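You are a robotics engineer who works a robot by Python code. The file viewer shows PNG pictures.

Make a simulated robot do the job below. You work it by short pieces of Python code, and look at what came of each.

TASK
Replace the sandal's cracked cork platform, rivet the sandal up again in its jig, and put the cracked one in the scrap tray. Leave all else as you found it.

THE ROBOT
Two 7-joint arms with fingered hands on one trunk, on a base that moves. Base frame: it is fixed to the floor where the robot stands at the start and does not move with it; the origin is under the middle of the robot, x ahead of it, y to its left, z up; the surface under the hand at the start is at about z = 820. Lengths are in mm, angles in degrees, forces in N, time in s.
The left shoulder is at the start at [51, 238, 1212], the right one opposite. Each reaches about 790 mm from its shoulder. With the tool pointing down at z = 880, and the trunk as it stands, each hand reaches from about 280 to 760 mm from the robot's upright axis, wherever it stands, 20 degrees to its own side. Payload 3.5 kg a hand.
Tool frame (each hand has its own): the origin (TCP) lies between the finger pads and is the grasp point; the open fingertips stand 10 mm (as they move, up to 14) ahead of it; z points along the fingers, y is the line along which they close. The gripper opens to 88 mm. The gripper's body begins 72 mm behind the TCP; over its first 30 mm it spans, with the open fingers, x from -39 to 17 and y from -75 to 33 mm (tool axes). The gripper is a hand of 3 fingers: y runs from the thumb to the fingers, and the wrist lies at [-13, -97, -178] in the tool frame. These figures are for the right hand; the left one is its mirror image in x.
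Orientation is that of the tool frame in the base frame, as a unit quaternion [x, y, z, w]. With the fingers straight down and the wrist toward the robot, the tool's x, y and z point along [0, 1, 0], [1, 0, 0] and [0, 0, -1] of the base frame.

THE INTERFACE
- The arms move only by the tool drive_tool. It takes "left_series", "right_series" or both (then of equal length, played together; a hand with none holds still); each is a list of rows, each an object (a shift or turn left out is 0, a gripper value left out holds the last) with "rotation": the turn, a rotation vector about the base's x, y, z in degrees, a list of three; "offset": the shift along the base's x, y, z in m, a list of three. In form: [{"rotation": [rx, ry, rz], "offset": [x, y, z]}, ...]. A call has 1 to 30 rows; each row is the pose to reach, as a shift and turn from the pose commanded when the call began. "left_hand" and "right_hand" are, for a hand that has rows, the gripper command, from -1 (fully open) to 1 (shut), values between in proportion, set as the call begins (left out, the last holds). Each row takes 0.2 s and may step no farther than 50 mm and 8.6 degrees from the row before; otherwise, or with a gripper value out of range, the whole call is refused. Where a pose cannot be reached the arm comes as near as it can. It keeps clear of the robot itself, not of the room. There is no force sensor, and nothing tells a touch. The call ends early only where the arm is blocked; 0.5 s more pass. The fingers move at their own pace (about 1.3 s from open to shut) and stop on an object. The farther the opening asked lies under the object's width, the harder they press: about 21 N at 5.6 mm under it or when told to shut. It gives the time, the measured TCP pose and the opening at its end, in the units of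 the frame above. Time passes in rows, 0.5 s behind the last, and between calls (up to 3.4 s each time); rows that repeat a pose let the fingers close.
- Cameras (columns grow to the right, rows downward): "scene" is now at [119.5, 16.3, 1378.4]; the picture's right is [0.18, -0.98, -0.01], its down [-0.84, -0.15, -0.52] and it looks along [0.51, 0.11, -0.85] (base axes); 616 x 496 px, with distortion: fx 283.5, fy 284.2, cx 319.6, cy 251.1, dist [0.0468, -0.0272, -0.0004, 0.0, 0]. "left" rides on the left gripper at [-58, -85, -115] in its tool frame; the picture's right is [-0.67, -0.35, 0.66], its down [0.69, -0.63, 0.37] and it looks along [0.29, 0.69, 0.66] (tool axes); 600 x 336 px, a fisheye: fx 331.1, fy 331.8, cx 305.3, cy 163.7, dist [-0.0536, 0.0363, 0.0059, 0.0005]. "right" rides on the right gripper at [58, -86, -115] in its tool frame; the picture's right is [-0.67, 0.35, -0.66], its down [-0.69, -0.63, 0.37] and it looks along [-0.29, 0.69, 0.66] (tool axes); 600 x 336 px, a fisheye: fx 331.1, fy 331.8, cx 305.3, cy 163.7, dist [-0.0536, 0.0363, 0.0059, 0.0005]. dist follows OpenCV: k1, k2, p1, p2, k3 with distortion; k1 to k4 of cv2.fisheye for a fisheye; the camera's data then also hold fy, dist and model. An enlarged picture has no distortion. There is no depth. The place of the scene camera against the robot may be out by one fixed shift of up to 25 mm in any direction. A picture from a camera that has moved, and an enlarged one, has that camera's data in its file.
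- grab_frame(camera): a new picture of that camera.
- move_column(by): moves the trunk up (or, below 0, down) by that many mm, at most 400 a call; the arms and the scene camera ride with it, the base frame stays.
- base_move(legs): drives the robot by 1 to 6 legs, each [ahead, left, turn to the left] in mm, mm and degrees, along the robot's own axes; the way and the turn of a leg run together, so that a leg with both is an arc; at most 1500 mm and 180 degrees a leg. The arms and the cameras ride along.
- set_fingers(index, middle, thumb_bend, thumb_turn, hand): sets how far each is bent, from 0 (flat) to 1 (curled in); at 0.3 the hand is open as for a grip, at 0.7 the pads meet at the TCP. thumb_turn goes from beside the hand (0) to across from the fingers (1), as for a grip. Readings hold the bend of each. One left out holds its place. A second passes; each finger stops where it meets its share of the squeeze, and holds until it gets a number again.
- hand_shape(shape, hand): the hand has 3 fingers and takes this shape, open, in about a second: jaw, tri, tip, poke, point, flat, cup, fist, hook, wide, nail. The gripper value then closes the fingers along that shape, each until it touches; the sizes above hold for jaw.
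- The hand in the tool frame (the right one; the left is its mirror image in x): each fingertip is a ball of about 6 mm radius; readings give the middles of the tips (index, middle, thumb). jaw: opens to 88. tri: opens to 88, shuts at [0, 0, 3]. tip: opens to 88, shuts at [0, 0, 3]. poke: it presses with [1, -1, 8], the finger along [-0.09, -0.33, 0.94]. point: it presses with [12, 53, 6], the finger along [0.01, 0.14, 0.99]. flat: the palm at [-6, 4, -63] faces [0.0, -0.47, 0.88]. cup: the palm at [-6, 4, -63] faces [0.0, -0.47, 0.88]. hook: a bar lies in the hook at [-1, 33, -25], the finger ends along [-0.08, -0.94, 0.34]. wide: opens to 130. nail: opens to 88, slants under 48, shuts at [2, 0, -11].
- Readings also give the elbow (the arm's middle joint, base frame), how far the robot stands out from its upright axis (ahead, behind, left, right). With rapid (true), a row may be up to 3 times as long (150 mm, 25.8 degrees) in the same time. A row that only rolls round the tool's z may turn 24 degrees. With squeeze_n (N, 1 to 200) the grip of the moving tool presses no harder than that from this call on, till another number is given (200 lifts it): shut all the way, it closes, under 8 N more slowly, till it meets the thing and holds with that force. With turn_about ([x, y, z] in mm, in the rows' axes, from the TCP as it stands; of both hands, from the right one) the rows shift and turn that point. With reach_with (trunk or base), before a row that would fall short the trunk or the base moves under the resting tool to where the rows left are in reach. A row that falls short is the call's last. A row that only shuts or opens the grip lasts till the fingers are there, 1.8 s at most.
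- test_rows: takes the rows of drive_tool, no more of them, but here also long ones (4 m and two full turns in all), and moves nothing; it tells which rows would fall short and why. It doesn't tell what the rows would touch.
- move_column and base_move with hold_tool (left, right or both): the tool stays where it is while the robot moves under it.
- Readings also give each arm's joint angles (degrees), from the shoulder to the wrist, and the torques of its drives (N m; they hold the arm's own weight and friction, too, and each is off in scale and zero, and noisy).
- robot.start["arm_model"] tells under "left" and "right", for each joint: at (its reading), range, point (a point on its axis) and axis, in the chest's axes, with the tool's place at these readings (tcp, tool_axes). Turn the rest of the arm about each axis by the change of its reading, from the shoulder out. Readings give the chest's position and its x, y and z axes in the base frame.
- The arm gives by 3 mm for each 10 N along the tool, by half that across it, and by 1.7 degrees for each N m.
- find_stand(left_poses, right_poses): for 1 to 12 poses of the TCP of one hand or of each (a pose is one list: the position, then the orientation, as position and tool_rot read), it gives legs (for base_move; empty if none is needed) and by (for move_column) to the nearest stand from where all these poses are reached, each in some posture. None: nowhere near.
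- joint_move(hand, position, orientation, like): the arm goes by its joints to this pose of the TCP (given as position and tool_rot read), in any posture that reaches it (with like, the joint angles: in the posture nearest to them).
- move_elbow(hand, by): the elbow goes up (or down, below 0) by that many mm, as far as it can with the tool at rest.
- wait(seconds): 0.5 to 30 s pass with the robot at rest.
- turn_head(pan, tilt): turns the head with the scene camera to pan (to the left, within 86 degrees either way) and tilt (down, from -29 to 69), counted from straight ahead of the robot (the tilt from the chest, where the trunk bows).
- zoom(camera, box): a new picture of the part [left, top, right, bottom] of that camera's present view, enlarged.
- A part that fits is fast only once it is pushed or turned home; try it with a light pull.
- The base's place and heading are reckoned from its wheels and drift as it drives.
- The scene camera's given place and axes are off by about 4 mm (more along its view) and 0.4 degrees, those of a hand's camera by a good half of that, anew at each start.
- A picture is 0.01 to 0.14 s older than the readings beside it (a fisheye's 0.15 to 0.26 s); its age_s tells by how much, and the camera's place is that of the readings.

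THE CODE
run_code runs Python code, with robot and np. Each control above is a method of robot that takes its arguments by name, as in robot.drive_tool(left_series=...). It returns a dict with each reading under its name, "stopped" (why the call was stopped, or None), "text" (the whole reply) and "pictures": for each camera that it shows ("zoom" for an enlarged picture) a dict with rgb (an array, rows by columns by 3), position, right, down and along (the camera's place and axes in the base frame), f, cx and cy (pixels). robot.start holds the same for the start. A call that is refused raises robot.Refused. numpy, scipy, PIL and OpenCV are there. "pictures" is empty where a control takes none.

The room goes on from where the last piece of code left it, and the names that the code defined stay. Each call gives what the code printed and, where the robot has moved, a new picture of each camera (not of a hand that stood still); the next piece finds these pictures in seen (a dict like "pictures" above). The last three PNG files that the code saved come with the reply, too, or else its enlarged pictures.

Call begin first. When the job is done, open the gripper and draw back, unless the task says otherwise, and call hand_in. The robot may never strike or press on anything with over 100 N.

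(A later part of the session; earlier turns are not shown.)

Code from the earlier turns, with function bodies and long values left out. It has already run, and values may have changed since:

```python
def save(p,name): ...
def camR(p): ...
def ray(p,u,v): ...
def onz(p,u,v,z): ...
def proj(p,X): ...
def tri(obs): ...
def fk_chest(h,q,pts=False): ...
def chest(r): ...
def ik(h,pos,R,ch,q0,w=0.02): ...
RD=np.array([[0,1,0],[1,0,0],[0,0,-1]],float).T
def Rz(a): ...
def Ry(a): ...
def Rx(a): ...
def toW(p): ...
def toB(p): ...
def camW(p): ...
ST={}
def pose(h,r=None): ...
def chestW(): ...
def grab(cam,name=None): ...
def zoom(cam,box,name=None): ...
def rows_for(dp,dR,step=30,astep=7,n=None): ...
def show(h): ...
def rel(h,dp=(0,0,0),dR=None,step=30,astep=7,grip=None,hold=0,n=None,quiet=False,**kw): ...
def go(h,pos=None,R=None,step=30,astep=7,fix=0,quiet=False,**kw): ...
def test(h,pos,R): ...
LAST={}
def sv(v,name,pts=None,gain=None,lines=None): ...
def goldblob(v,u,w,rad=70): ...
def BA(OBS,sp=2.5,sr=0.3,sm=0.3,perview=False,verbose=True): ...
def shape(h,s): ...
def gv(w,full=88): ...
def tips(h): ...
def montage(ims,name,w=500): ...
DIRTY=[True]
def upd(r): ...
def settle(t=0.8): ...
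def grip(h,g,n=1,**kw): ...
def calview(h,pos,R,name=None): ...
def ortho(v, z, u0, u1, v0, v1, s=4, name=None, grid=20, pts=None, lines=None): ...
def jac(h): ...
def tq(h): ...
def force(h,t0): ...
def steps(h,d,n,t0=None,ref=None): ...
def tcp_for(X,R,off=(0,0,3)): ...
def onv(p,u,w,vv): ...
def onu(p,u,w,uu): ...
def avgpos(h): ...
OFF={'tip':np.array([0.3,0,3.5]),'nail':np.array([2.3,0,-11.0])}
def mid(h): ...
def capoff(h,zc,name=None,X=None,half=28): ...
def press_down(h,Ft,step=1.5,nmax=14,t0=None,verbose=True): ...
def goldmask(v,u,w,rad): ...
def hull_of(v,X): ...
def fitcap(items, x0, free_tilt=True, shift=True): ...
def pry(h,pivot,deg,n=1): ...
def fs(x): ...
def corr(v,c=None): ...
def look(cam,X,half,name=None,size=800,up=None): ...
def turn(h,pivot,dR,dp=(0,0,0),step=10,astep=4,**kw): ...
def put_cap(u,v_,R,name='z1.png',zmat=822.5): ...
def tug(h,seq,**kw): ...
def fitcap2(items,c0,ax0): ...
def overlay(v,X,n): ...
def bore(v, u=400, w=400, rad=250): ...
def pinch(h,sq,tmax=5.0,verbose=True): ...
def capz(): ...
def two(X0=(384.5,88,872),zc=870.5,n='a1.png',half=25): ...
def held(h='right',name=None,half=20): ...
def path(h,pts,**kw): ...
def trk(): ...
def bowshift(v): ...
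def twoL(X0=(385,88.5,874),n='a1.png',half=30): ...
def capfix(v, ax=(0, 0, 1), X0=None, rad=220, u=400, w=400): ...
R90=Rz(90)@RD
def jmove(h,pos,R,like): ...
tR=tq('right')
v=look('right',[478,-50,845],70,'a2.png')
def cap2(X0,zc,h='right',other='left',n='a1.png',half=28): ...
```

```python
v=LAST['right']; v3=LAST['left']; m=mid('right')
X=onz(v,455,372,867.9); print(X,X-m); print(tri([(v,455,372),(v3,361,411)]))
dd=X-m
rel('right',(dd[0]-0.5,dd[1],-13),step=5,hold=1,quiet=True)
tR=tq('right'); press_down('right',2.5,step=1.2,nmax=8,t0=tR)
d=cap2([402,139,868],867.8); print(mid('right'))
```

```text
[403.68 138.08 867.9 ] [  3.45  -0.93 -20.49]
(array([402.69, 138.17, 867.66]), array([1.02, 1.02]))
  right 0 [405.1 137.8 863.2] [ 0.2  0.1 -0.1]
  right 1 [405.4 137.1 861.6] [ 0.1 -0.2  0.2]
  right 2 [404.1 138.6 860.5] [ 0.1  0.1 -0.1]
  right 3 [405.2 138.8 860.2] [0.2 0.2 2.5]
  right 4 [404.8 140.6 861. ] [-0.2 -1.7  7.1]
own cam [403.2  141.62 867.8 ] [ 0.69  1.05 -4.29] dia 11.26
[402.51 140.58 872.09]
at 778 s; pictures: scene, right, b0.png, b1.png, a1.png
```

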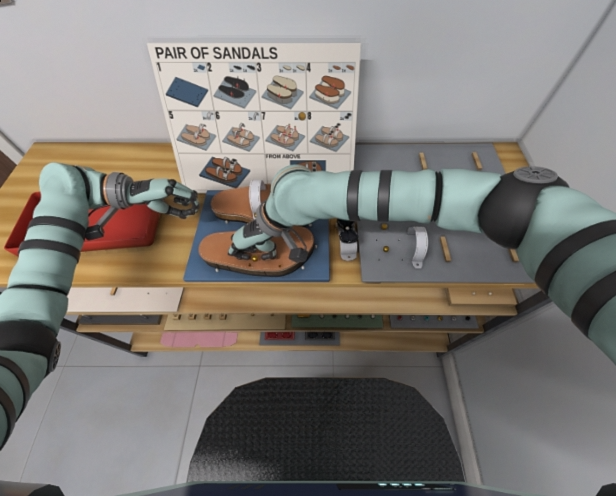

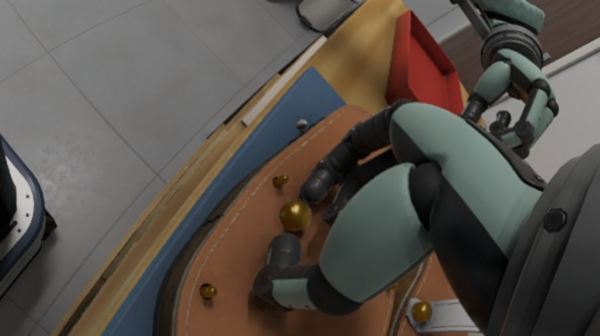

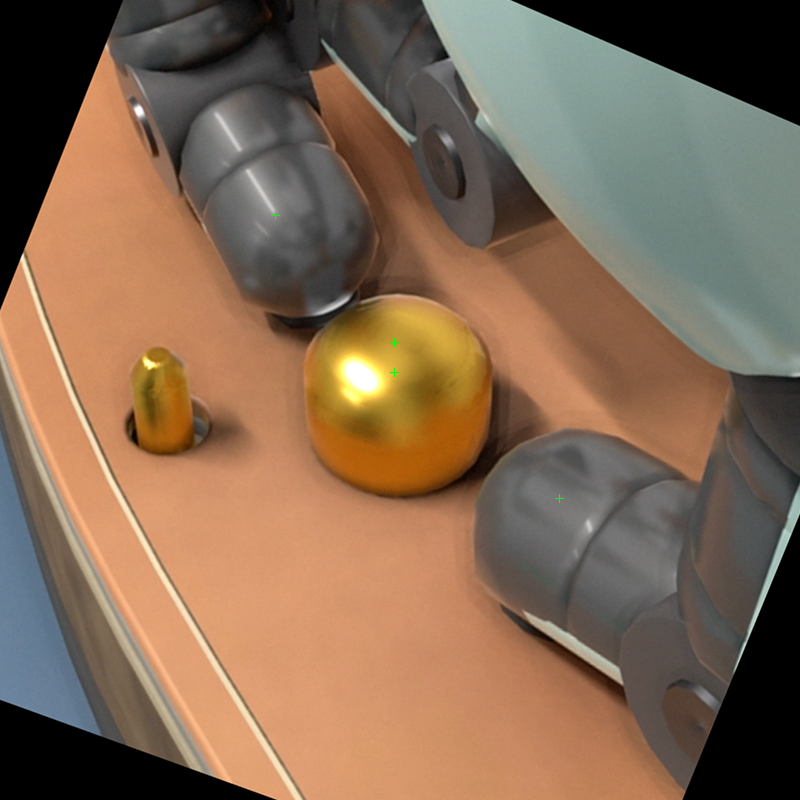

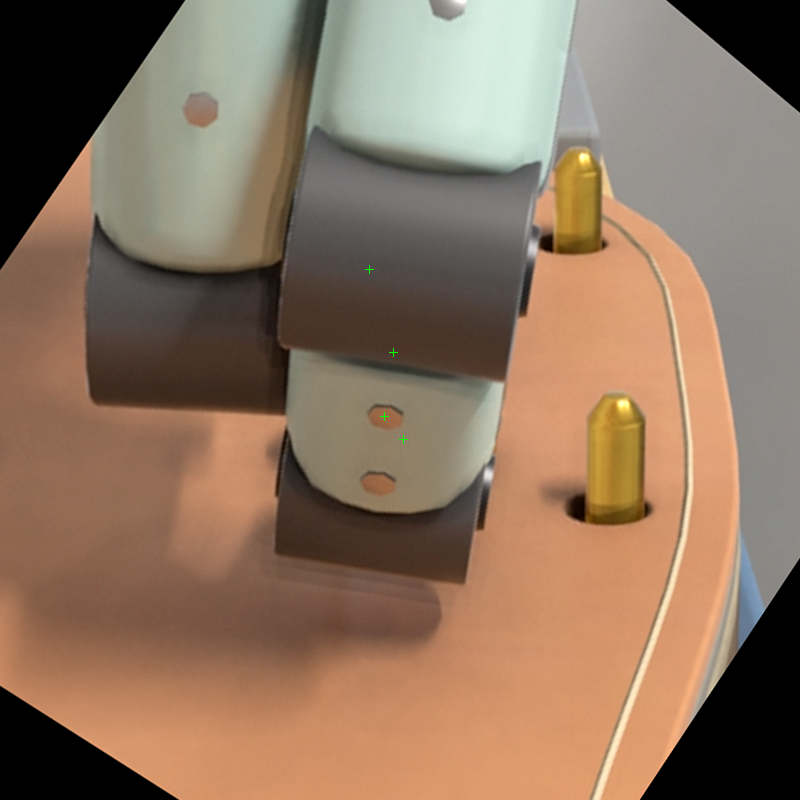

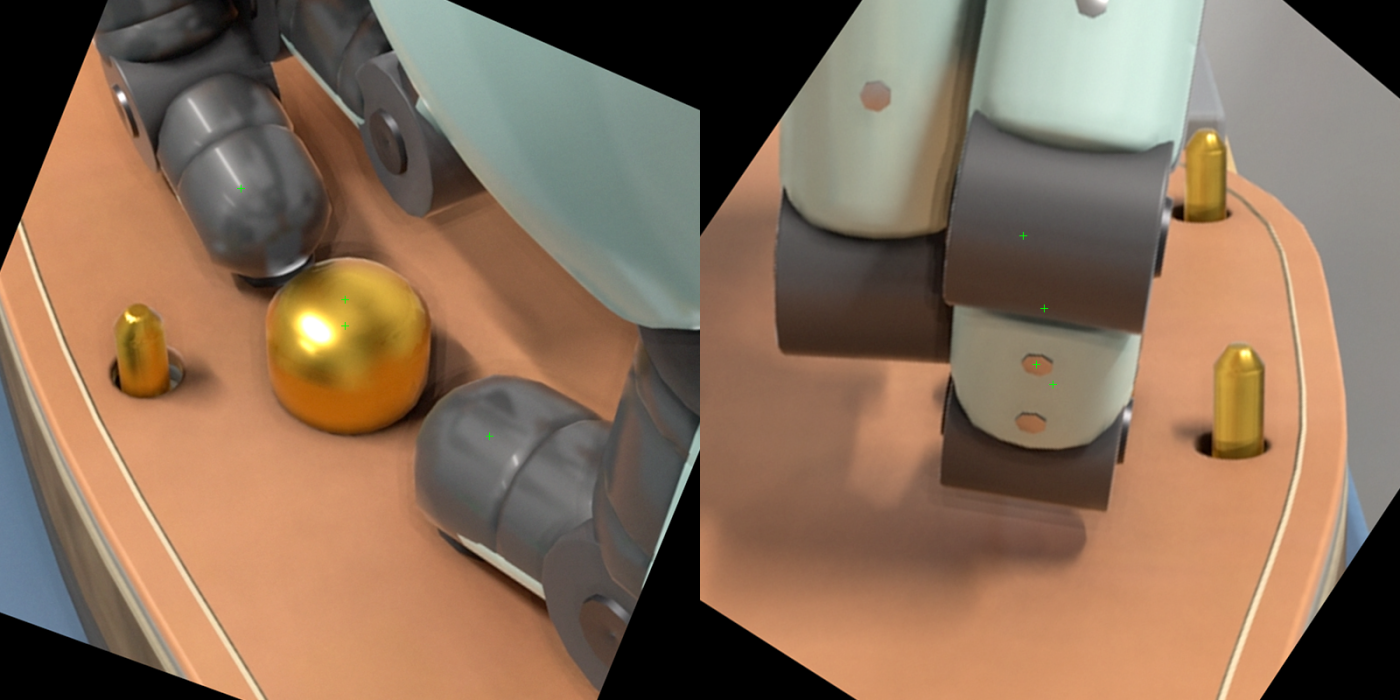

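```python
def handview(h,name=None,half=16):
    DIRTY[0]=False; p,R=pose(h); m=mid(h)
    return look(h,m-[0,0,2],half,name)
def rawzoom(h,box):
    r=robot.zoom(camera=h,box=[int(x) for x in box]); return np.asarray(r['pictures']['zoom']['rgb']).astype(np.uint8), r.get('time')
rel('right',(-0.9,-0.3,1.3),hold=0,quiet=True); print(force('right',tR))
w=pinch('right',5,tmax=2.5)
t0=ST['time']
rel('right',(0,0,7),step=7,quiet=True,squeeze_n=1.0); print(ST['right_gripper_width'],ST['right_fingertips'])
box=(255,180,335,260); ims=[]
im,t=rawzoom('right',box); ims.append(im)
rel('right',(28,-25,0),step=20,quiet=True)
im,t=rawzoom('right',box); ims.append(im); print(ST['time']-t0,ST['right_gripper_width'],ST['right_fingertips'])
upd(robot.wait(seconds=2.5))
im,t=rawzoom('right',box); ims.append(im); print(ST['time']-t0,ST['right_gripper_width'],ST['right_fingertips'])
montage([np.clip(i*1.8,0,255).astype(np.uint8) for i in ims],'a1.png',500)
```

```text
[-0.13 -0.33  3.51]
pinch [14.4, 13.1, 12.1, 12.2] [[1.8, 11.8, -10.8], [-7.2, -1.9, -48.6], [1.3, -9.3, -12.0]]
11.6 [[2.3, 12.3, -11.1], [-6.9, -1.9, -45.9], [2.1, -9.6, -12.5]]
1.6999999999999318 12.2 [[1.6, 14.2, -9.2], [-7.0, -3.1, -41.7], [2.1, -9.6, -12.5]]
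4.199999999999932 12.2 [[1.6, 14.2, -9.2], [-7.1, -2.6, -40.4], [2.1, -9.6, -12.5]]
at 785 s; pictures: scene, right, a1.png
```

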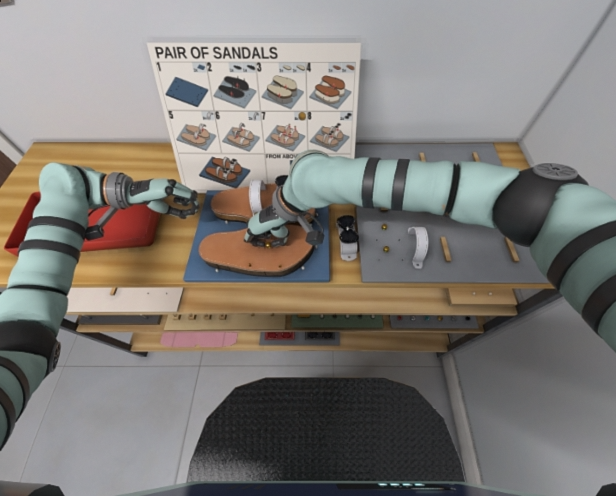

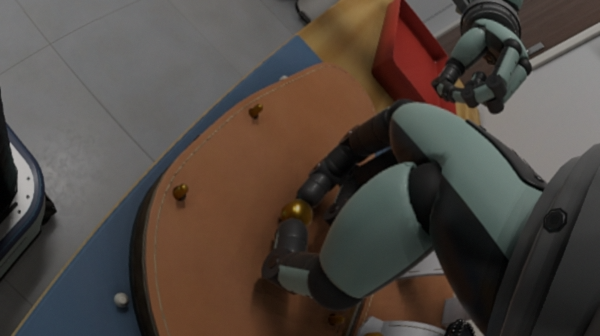

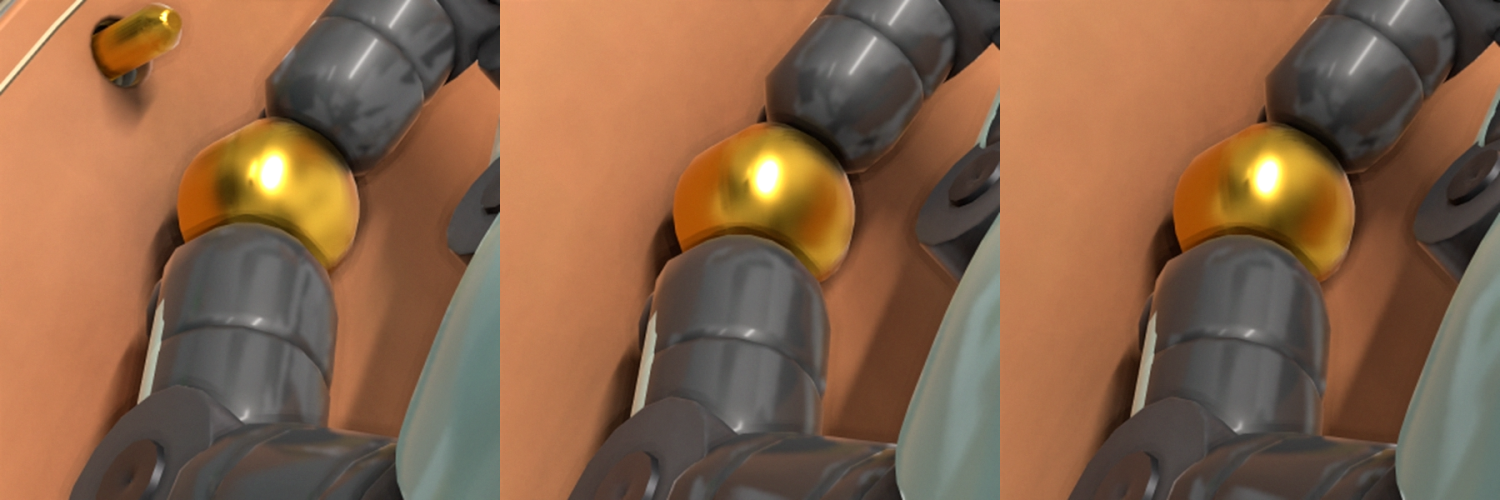

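```python
im,t=rawzoom('right',box); ims=[ims[-1],im]
test('right',tcp_for([612,-140,835],R90,OFF['nail']),R90)
path('right',[tcp_for(P,R90,OFF['nail']) for P in [(432,100,879),(435,70,882),(440,40,888),(450,10,892),(468,-20,893),(490,-50,893),(515,-78,892),(545,-100,884),(575,-120,870),(598,-133,857),(610,-140,846),(612,-140,840),(612,-140,840)]]); show('right')
im,t=rawzoom('right',box); ims.append(im)
t=press_down('right',1.4,step=1.3,nmax=8)
im,t_=rawzoom('right',box); ims.append(im)
montage([np.clip(i*1.8,0,255).astype(np.uint8) for i in ims],'a1.png',400)
if ST['right_gripper_width']>6:
    rel('right',(0,0,0.8),hold=0,quiet=True)
    grip('right',gv(20),squeeze_n=5)
    m=mid('right'); v=look('right',m-[0,0,3],25,'a3.png'); g=goldblob(v,400,400,300); print('parked',onz(v,g[0],g[1],831.1),m)
    rel('right',(0,0,30),step=8,quiet=True)
```

```text
right hand would fall short: row 10, 11 (row 10: the arm is stretched; short by 8.0 mm and 0.0 degrees; the last pose is in reach with the trunk moved by -100.0 mm; with reach_with the robot looks for a place from which the rows are in reach)
right fingertips at the last pose, as now bent (base frame): [[543.0, -294.0, 835.0], [545.0, -312.0, 866.0], [534.0, -315.0, 837.0]]
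right pos [ 601.4 -133.2  843.7] rot [-0.1 -0.1 90.4] w 12.1 elbow [ 338. -233. 1119.] q [73.0, 17.3, -56.1, 11.8, 134.5, -86.1, -71.0] chestz 1207.7 stopped None
  right 0 [ 602.1 -132.2  842.8] [ 0.3  0.4 -0.7]
  right 1 [ 600.8 -134.   842.1] [ 0.3  0.1 -0.3]
  right 2 [ 599.4 -134.   840.1] [ 0.3  0.3 -0.9]
  right 3 [ 600.8 -133.3  840.4] [ 0.2  0.4 -0.8]
  right 4 [ 600.7 -133.   839.2] [ 0.1  0.5 -0.9]
  right 5 [ 598.4 -133.3  835.7] [ 0.2  0.5 -0.8]
  right 6 [ 600.  -134.5  837. ] [-0.2  0.1  0.1]
  right 7 [ 599.6 -134.7  836.6] [ 0.4  0.5 -0.8]
grip 0.545 w 19.7 [0.71, 0.93, 0.5, 1.0] [[2.1, 15.8, -9.9], [-6.9, -2.7, -40.0], [2.8, -16.2, -12.6]] [ 598.9 -133.9  836.3]
parked [ 596.51 -132.71  831.1 ] [ 596.52 -133.9   847.29]
at 799 s; pictures: scene, right, a1.png, a3.png
```

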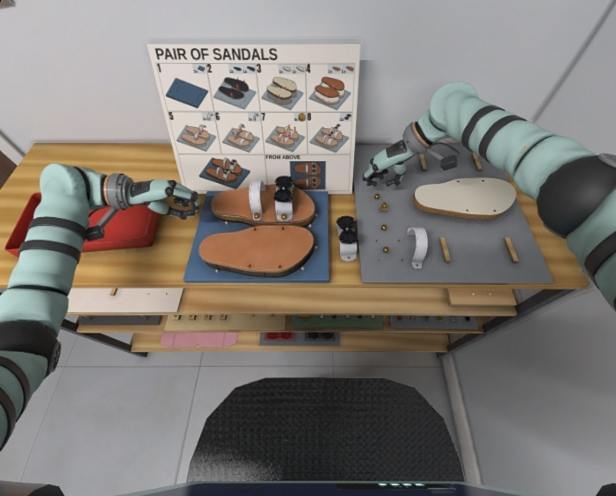

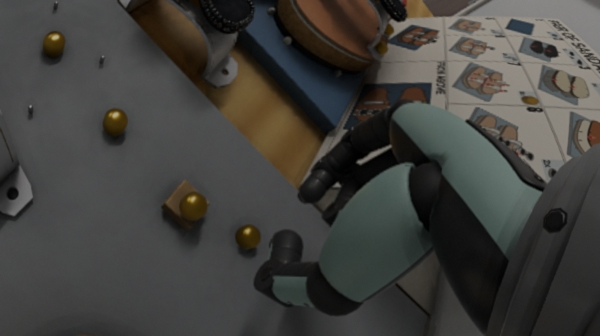

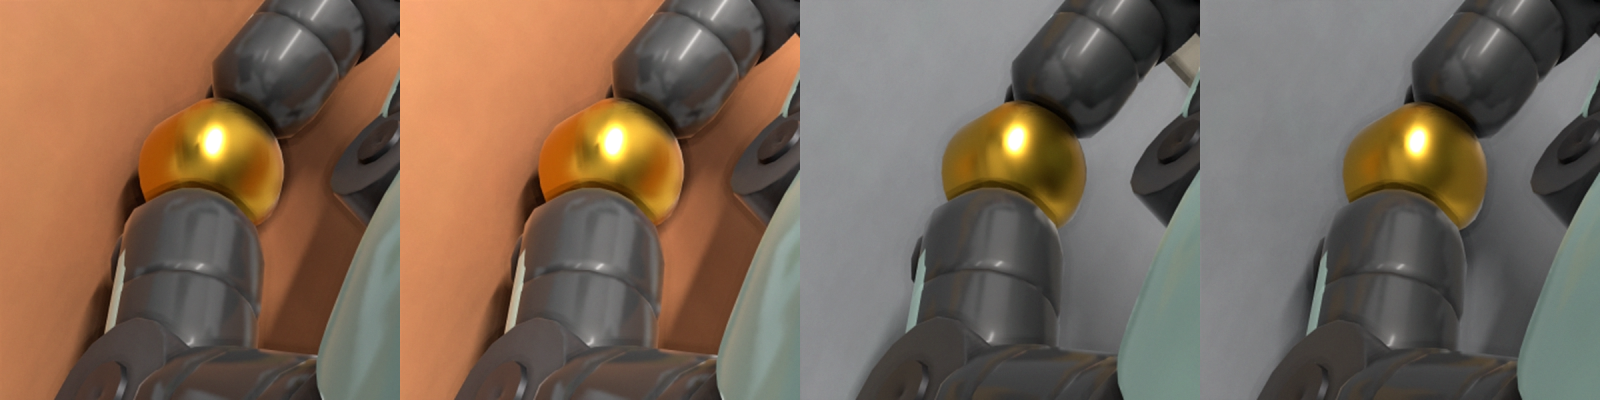

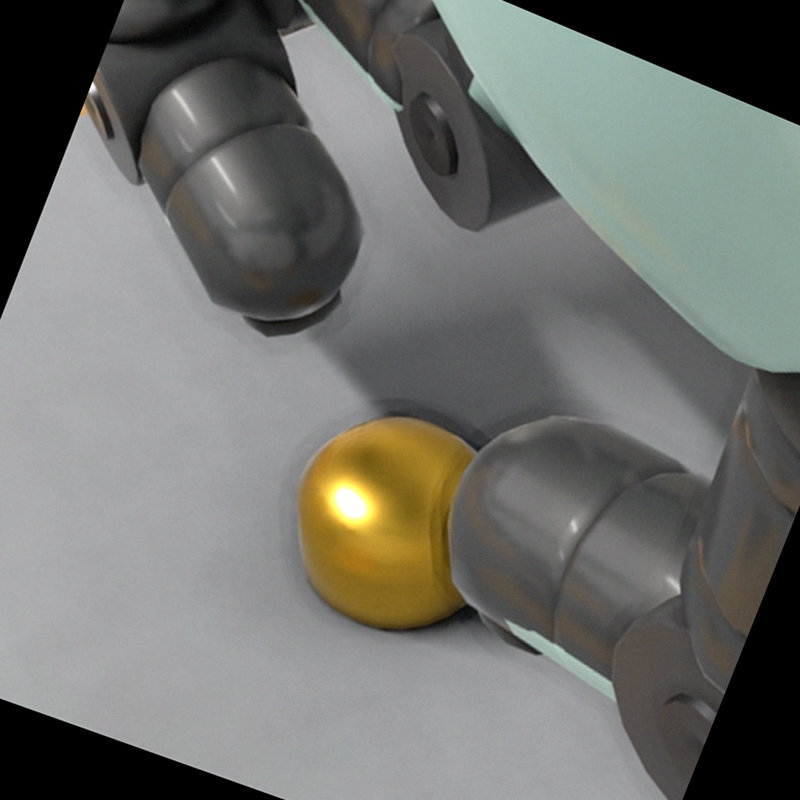

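```python
go('right',(520,-150,930),R90,step=30)
vs=look('scene',[450,140,863],150)
im=ortho(vs,863.5,360,560,0,280,s=4.2,name='a1.png',grid=10)
vn=look('scene',[575,-335,853],150)
im=ortho(vn,852.8,505,645,-470,-200,s=4.2,name='a2.png',grid=10)
```

```text
right pos [ 519.5 -150.2  931.4] rot [ 0.  -0.2 90.2] w 19.7 elbow [ 290. -409. 1150.] q [66.4, 52.2, -64.4, 79.8, 131.2, -72.0, -40.8] chestz 1207.6 stopped None
at 801 s; pictures: scene, right, a1.png, a2.png
```

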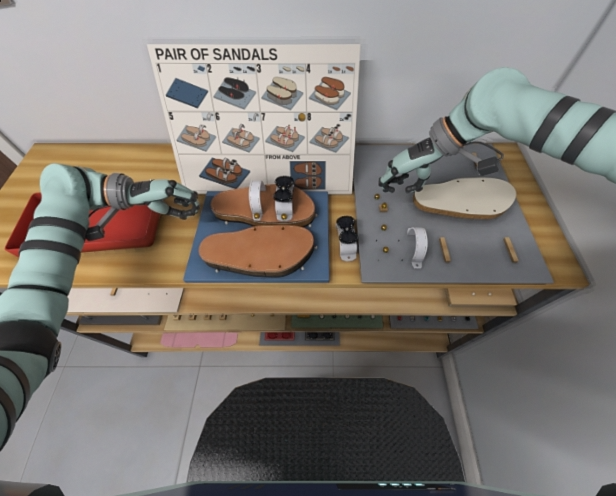

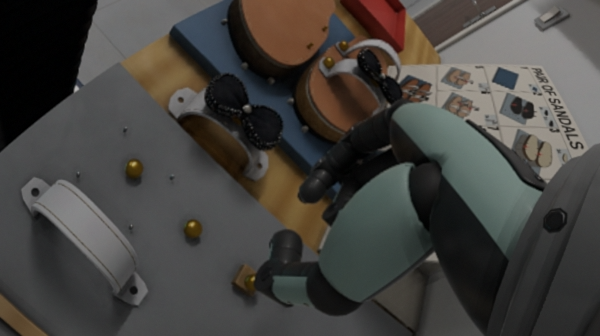

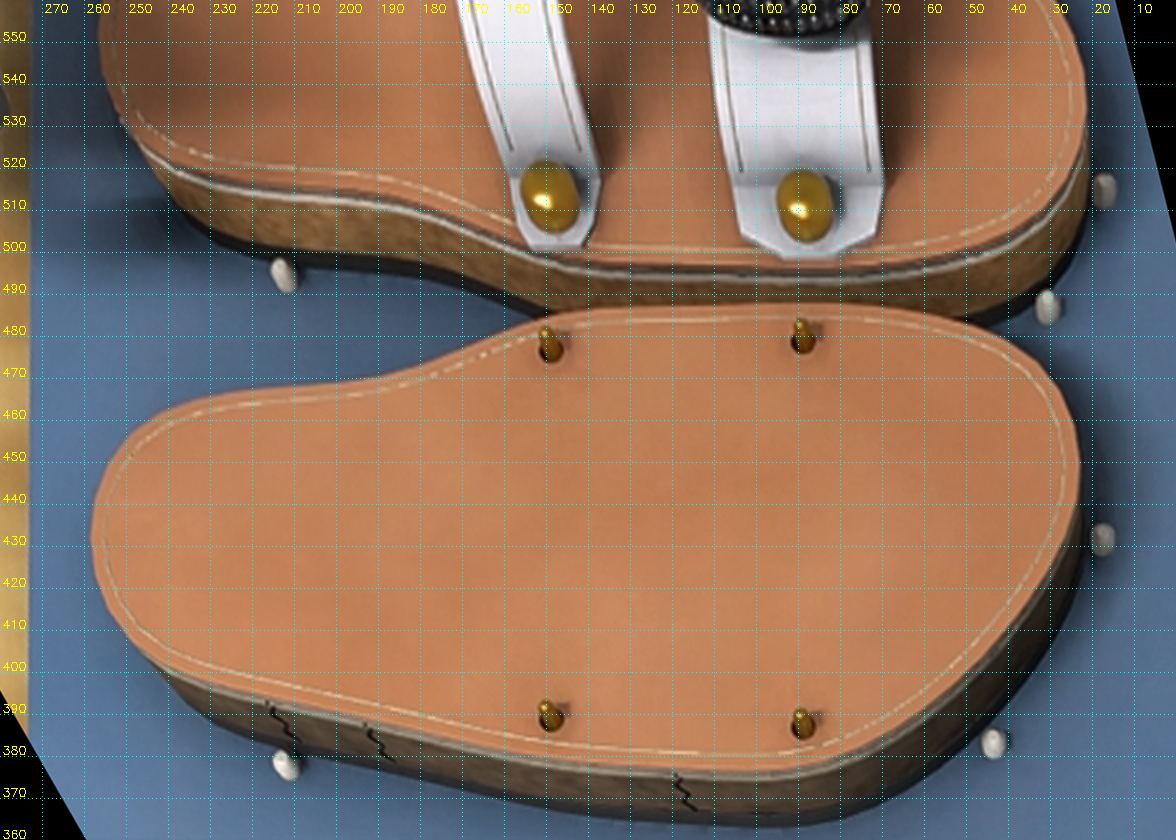

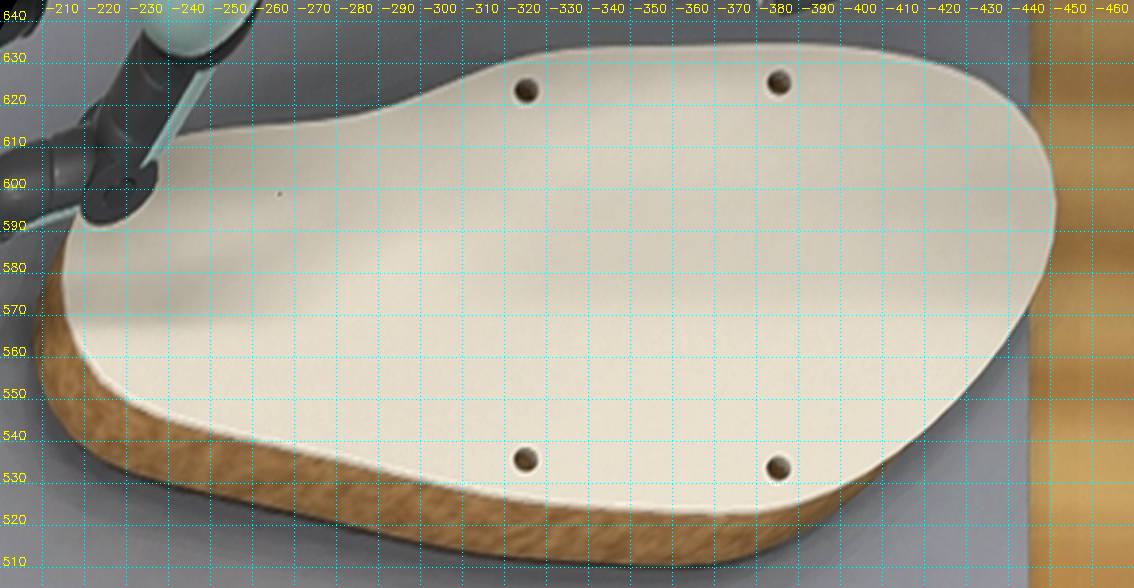

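```python
RY14=Rz(14)@RD
def scan(h,pos,R,q0s):
    for q0 in q0s:
        q,e1,e2,P=ik(h,pos,R,chestW(),q0); print(np.round(pos),q.round(0),round(e1,1),round(e2,1),'elbow',P[3].round(0),'wrist',P[5].round(0))
Q0=[[55,30,-60,95,60,-90,90],[40,10,-20,80,90,-120,60],[30,20,0,70,120,-130,40]]
for pos in [(428,157,866),(450,-325,840),(574,-315,846),(574,-315,900)]:
    scan('right',pos,RY14,Q0)
test('right',(428,157,866),RY14); test('right',(574,-315,846),RY14); test('right',(450,-325,840),RY14)
print(chestW()[0], ST.get('stands_out'), [k for k in ST])
```

```text
[428 157 866] [ 62.  -0. -69.  80.  48. -99. 103.] 0.0 0.0 elbow [ 291. -162. 1042.] wrist [ 337.  121. 1044.]
[428 157 866] [  49.   -7.  -55.   80.   34. -102.   89.] 0.0 0.0 elbow [ 243. -146.  995.] wrist [ 337.  121. 1044.]
[428 157 866] [  47.   -8.  -53.   79.   32. -102.   87.] 0.0 0.0 elbow [ 237. -143.  991.] wrist [ 337.  121. 1044.]
[ 450 -325  840] [ 35.  77. -59. 110.  51. -42.  59.] 0.0 0.0 elbow [ 151. -514. 1144.] wrist [ 359. -361. 1018.]
[ 450 -325  840] [  7.  30.   3. 108.  60. -87.  20.] 0.0 0.0 elbow [  83. -387.  944.] wrist [ 359. -361. 1018.]
[ 450 -325  840] [  8.  23.   8. 108.  59. -91.  16.] 0.0 0.0 elbow [  85. -360.  931.] wrist [ 359. -361. 1018.]
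[ 574 -315  846] [ 44.  57. -49.  80.  70. -50.  32.] 0.0 0.0 elbow [ 223. -454. 1089.] wrist [ 483. -351. 1024.]
[ 574 -315  846] [ 30.  33.  -8.  80.  60. -76.  17.] 0.0 0.0 elbow [ 200. -385.  992.] wrist [ 483. -351. 1024.]
[ 574 -315  846] [ 30.  29.  -3.  80.  58. -79.  15.] 0.0 0.0 elbow [ 199. -369.  982.] wrist [ 483. -351. 1024.]
[ 574 -315  900] [ 44.  60. -43.  86.  75. -60.  35.] 0.0 0.0 elbow [ 220. -464. 1105.] wrist [ 483. -351. 1078.]
[ 574 -315  900] [ 33.  34.  -4.  86.  64. -87.  23.] 0.0 0.0 elbow [ 209. -388. 1001.] wrist [ 483. -351. 1078.]
[ 574 -315  900] [ 32.  31.  -0.  86.  62. -90.  21.] 0.0 0.0 elbow [ 210. -374.  992.] wrist [ 483. -351. 1078.]
every row is in reach
right fingertips at the last pose, as now bent (base frame): [[491.0, 38.0, 874.0], [470.0, 31.0, 904.0], [459.0, 41.0, 876.0]]
every row is in reach
right fingertips at the last pose, as now bent (base frame): [[456.0, -455.0, 854.0], [436.0, -462.0, 884.0], [424.0, -451.0, 856.0]]
every row is in reach
right fingertips at the last pose, as now bent (base frame): [[337.0, -420.0, 848.0], [317.0, -426.0, 878.0], [305.0, -416.0, 850.0]]
[  -2.29    1.47 1206.1 ] None ['stopped', 'text', 'time', 'left_position', 'left_tool_rot', 'left_gripper_width', 'left_shape', 'left_bend', 'left_fingertips', 'left_joint angles', 'left_joint torques', 'left_elbow', 'right_position', 'right_tool_rot', 'right_gripper_width', 'right_shape', 'right_bend', 'right_fingertips', 'right_joint angles', 'right_joint torques', 'right_elbow', 'trunk travel left (down, up)', 'robot x, y, heading', 'stands out', 'chest position', 'chest axes', 'head pan, tilt', "left joints allow a turn about the tool's z of", "right joints allow a turn about the tool's z of", 'right hand out of reach, approached as far as the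 arm can']
at 801 s; pictures: scene
```

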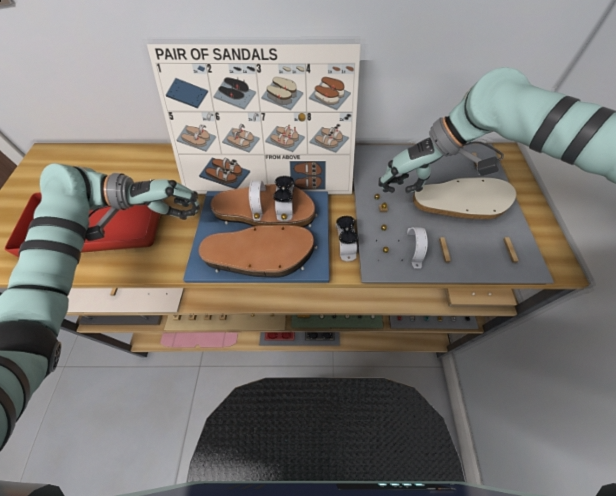

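```python
go('right',(450,-40,950),Rz(50)@RD,step=30,astep=7.5,quiet=True)
go('right',(428,140,930),RY14,step=30,astep=7.5)
r=upd(robot.move_elbow(hand='right',by=-70)); show('right')
shape('right','wide')
grip('right',gv(108,130),squeeze_n=20)
go('right',(426,157,885),RY14,step=15,fix=1)
print(tips('right'))
v3=look('left',[428,160,880],80); sv(v3,'a2.png',pts=tips('right'))
v=look('right',[440,160,870],80); sv(v,'a1.png',pts=tips('right'))
```

```text
right pos [427.  139.9 928.6] rot [-0.2 -0.1 13.9] w 19.7 elbow [ 342. -183. 1146.] q [82.7, 10.4, -80.5, 92.0, 68.5, -98.2, 118.8] chestz 1205.3 stopped None
right pos [427.4 139.9 928.1] rot [-0.2 -0.  14. ] w 19.7 elbow [ 317. -182. 1080.] q [68.9, 6.2, -67.4, 91.4, 60.9, -109.3, 110.5] chestz 1207.7 stopped None
wide 127.6 [0.17, 0.2, 0.0, 1.0] [[4.2, 67.3, -10.7], [-8.0, 64.9, -8.8], [-0.8, -69.0, -11.2]]
grip -0.662 w 107.5 [0.23, 0.23, 0.0, 1.0] [[5.2, 59.0, -4.4], [-9.0, 61.2, -2.8], [0.0, -60.3, -4.1]] [427.5 139.8 928.1]
right pos [424.4 157.3 884.5] rot [ 0.1 -0.1 13.5] w 107.5 elbow [ 305. -167. 1064.] q [66.6, 2.1, -71.4, 83.9, 53.8, -101.6, 108.8] chestz 1207.6 stopped None
[[480.58 176.15 888.99]
 [486.04 162.86 887.37]
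 [365.79 143.25 888.52]]
at 812 s; pictures: scene, right, a2.png, a1.png
```

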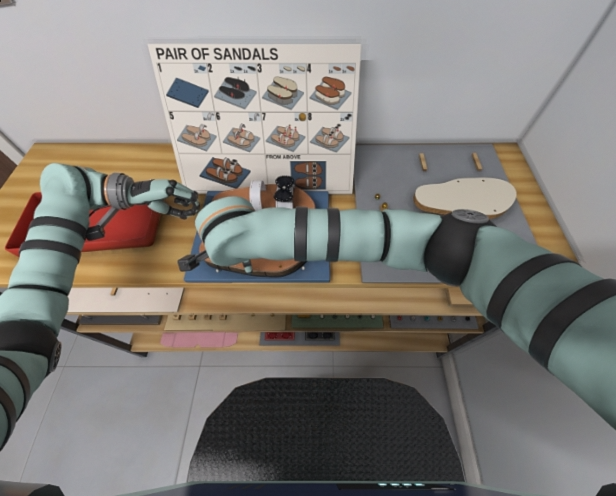

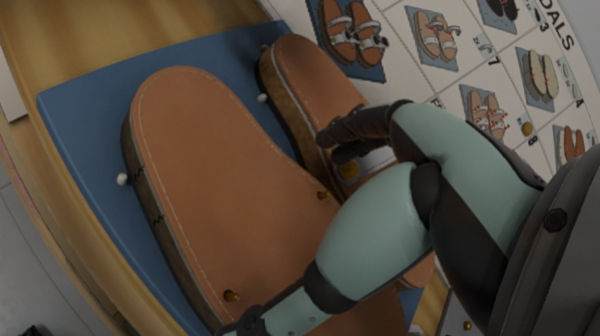

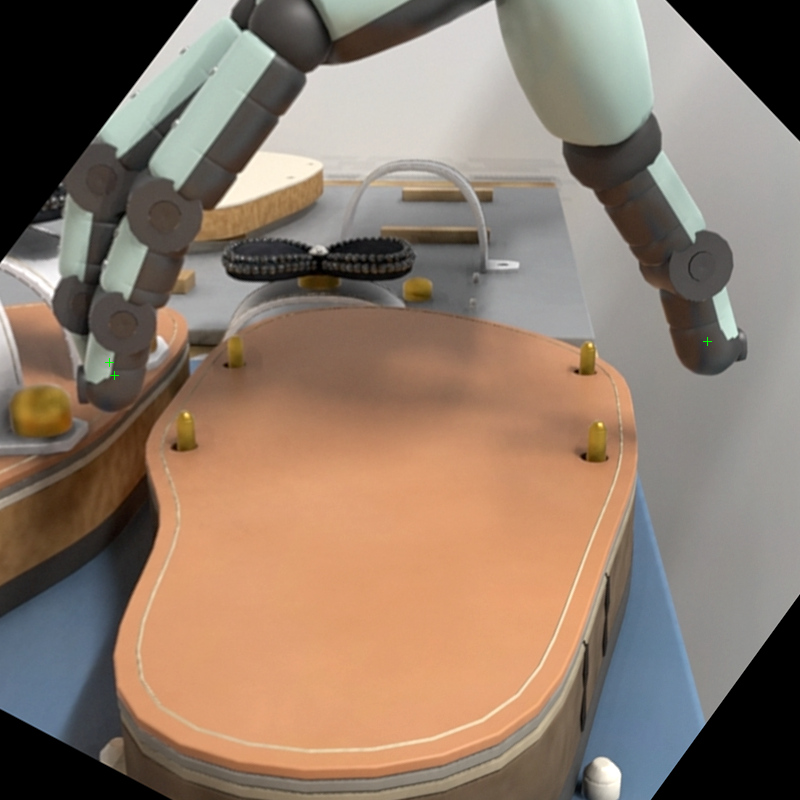

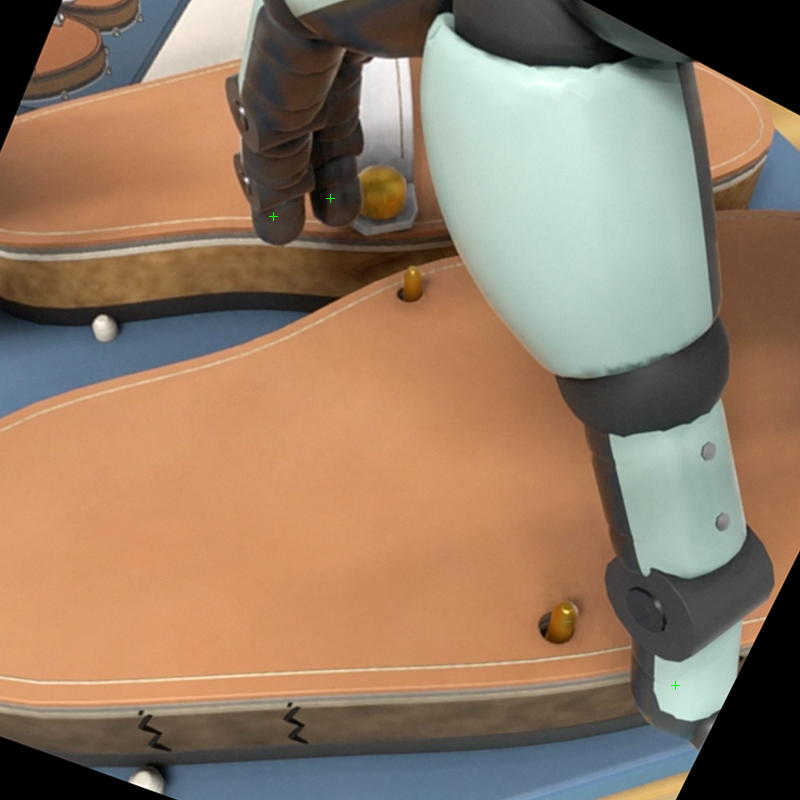

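```python
v3=look('left',[432,257,855],22,'a2.png')
v=look('right',[388,195,855],22,'a1.png')
print(v3['position'],v['position'])
```

```text
[408.36 383.79 957.17] [330.35 190.79 998.69]
at 812 s; pictures: a2.png, a1.png
```

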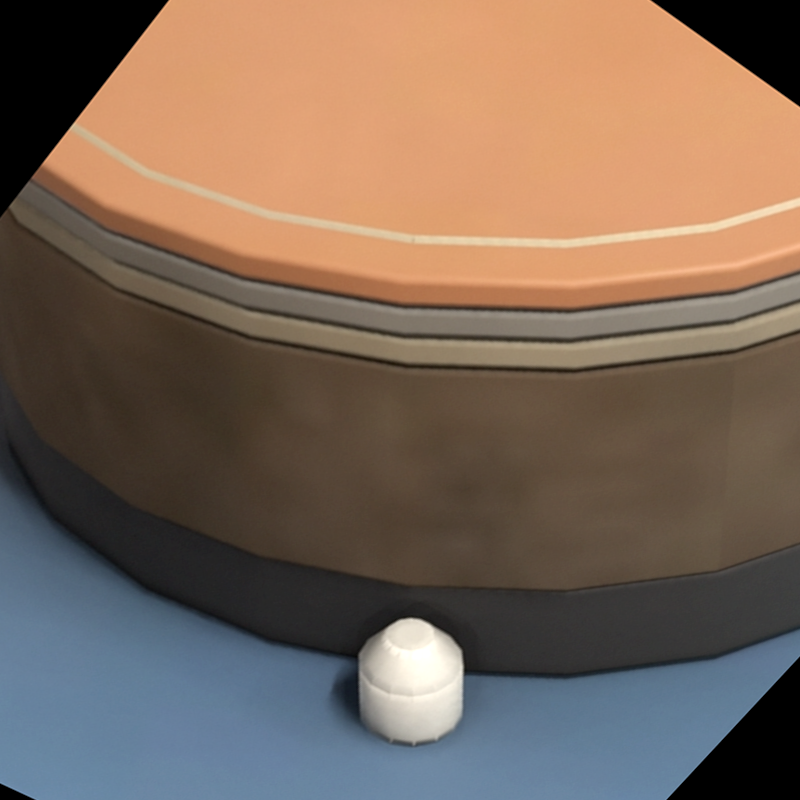

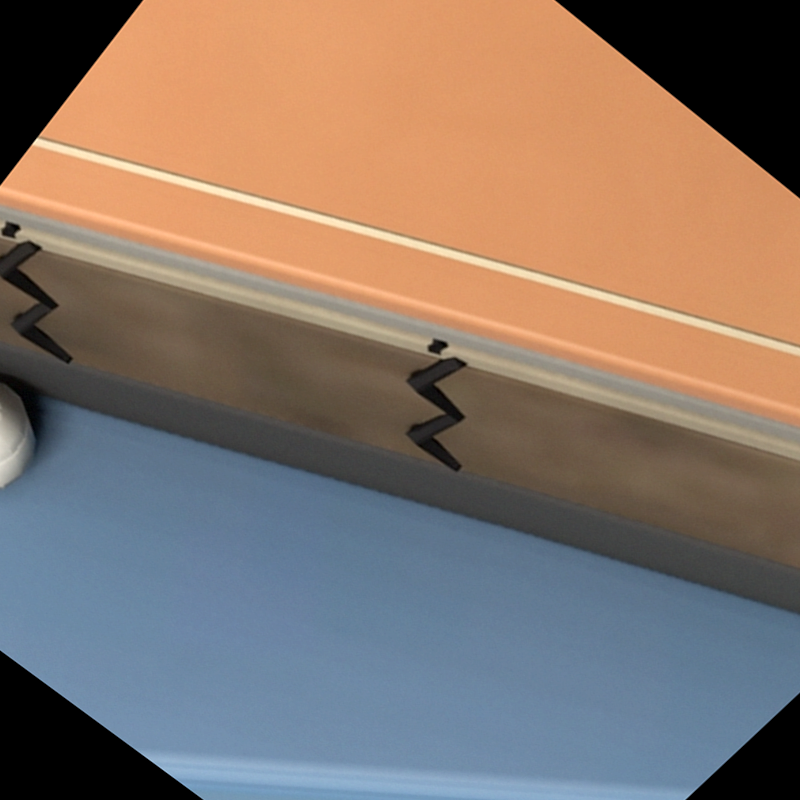

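```python
LV2=Rx(-52)@Rz(-80)@RD
test('left',(490,262,908),LV2)
go('left',(490,262,908),LV2,step=10,astep=4)
grip('right',gv(104,130))
go('right',(428.0,158.0,870),RY14,step=5,fix=1)
print(tips('right'))
def sideview(X=(428,160,868),half=72,n='a2.png',size=1200):
    v3=look('left',X,half,size=size); sv(v3,n,pts=tips('right')); return v3
v3=sideview()
vf=look('left',[483,170,866],20); sv(vf,'b0.png',pts=tips('right')); vt=look('left',[374,143,866],20); sv(vt,'b1.png',pts=tips('right')); montage(['b0.png','b1.png'],'a1.png',700)
```

```text
every row is in reach
left fingertips at the last pose, as now bent (base frame): [[568.0, 119.0, 916.0], [587.0, 144.0, 930.0], [570.0, 126.0, 911.0]]
left pos [490.6 261.5 908.5] rot [-42.7 -36.3 -74.1] w 0.0 elbow [211. 383. 998.] q [33.0, 31.5, 4.2, 50.4, 156.0, -119.7, -47.8] chestz 1207.6 stopped None
grip -0.6 w 103.3 [0.25, 0.25, 0.0, 1.0] [[5.1, 57.0, -1.8], [-8.3, 58.6, -1.2], [-0.5, -58.1, -2.9]] [424.4 157.3 884.6]
right pos [427.1 158.1 870.4] rot [-0.1  0.1 14. ] w 103.3 elbow [ 303. -164. 1061.] q [65.9, 1.7, -72.6, 81.4, 51.7, -98.0, 107.0] chestz 1207.6 stopped None
[[481.23 176.79 872.12]
 [486.02 164.17 871.53]
 [370.89 143.55 873.38]]
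at 818 s; pictures: scene, right, left, b0.png, b1.png, a1.png
```

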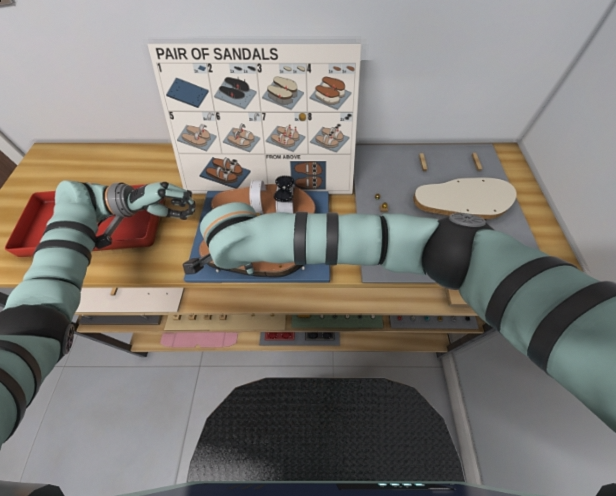

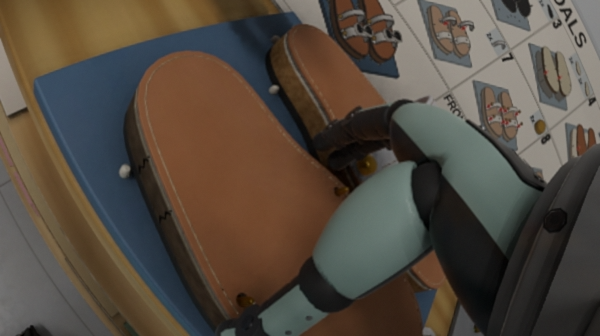

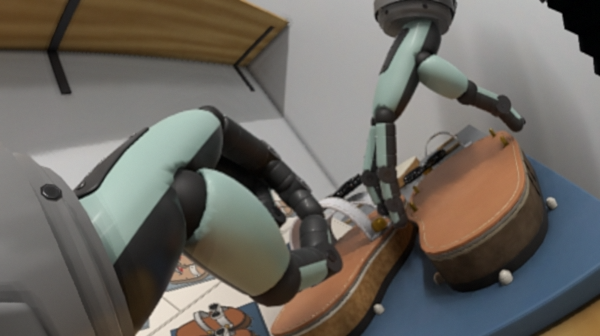

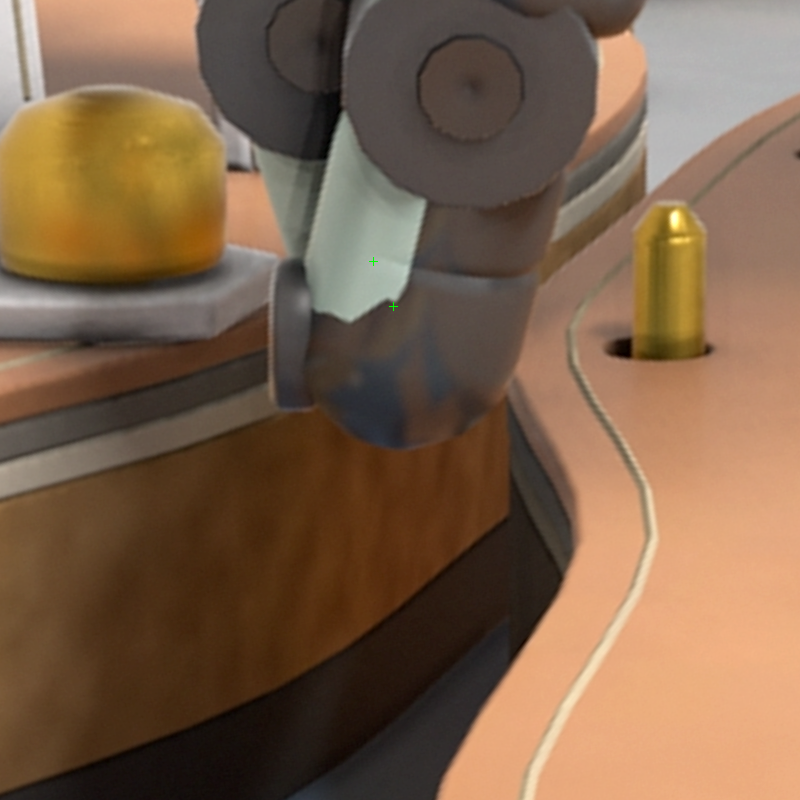

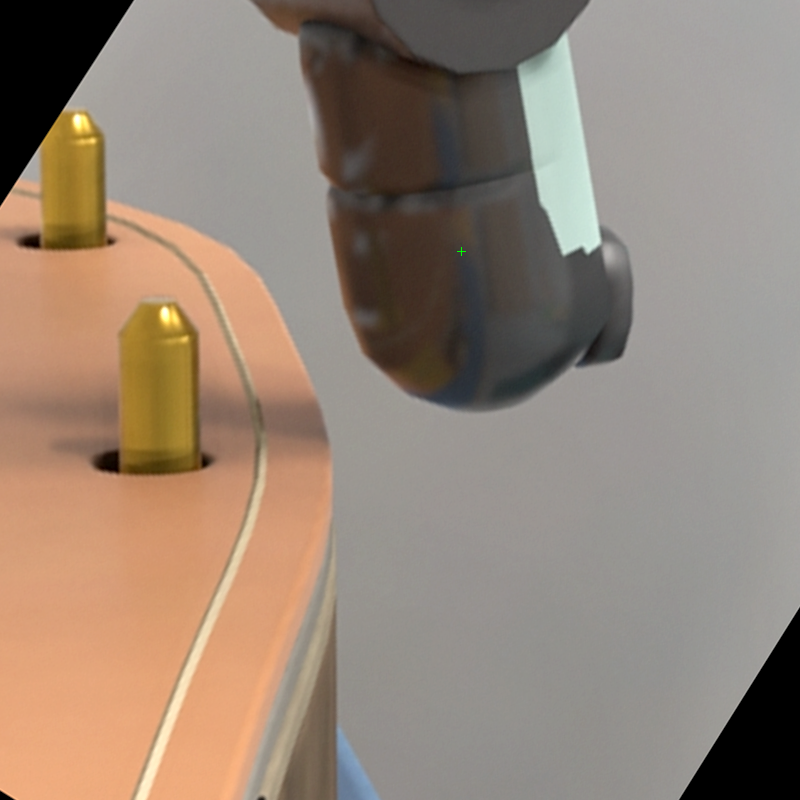

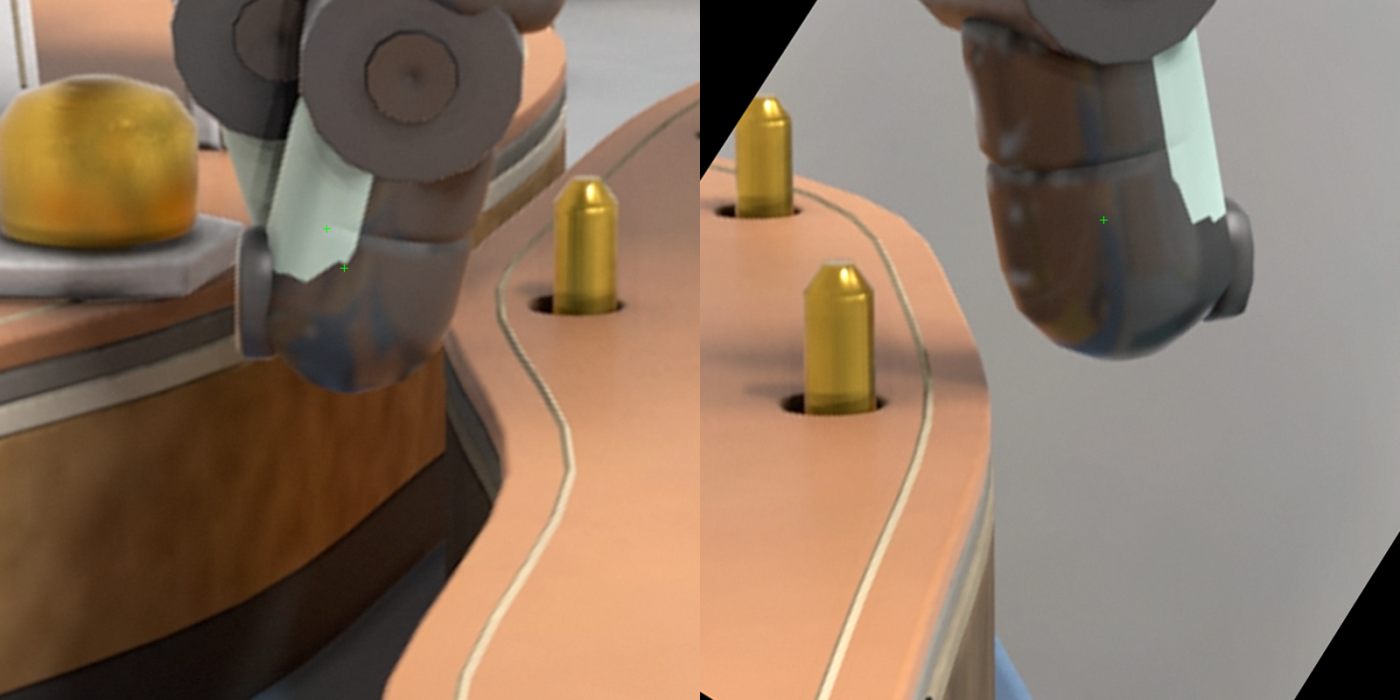

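```python
pb1=onv(vt,153,461,148.5); pb2=onv(vf,660,348,148.5); print('post bases',pb1,pb2)
print('thumb',onv(vt,470,285,144),'index',onv(vf,412,337,177))
zt=(pb1[2]+pb2[2])/2
print('edge near',[onz(vt,*p,zt).round(1) for p in [(328,440),(332,480)]])
print('edge far',[onz(vf,*p,zt).round(1) for p in [(514,380),(545,430),(575,490),(578,540)]])
```

```text
post bases [387.09 148.5  864.62] [474.75 148.5  864.49]
thumb [370.62 144.   871.92] index [480.31 177.   870.87]
edge near [array([378. , 145.1, 864.6]), array([379.1, 153.8, 864.6])]
edge far [array([480.3, 158.2, 864.6]), array([475.9, 168.5, 864.6]), array([471.4, 179.8, 864.6]), array([469. , 188.7, 864.6])]
at 818 s; pictures: none, as the robot has not moved
```

```python
rel('right',(0,0,-5.4),Rz(14)@Ry(-0.6)@Rz(-14),step=2,hold=1,quiet=True)
tR=tq('right')
def pair(n='a1.png',z=866):
    global vf,vt
    vf=look('left',[483,170,z],20); sv(vf,'b0.png'); vt=look('left',[374,143,z],20); sv(vt,'b1.png'); montage(['b0.png','b1.png'],n,800)
pair(); print(tips('right'))
```

```text
[[481.49 177.72 866.37]
 [486.3  165.12 865.72]
 [371.2  144.31 866.34]]
at 820 s; pictures: scene, right, b0.png, b1.png, a1.png
```

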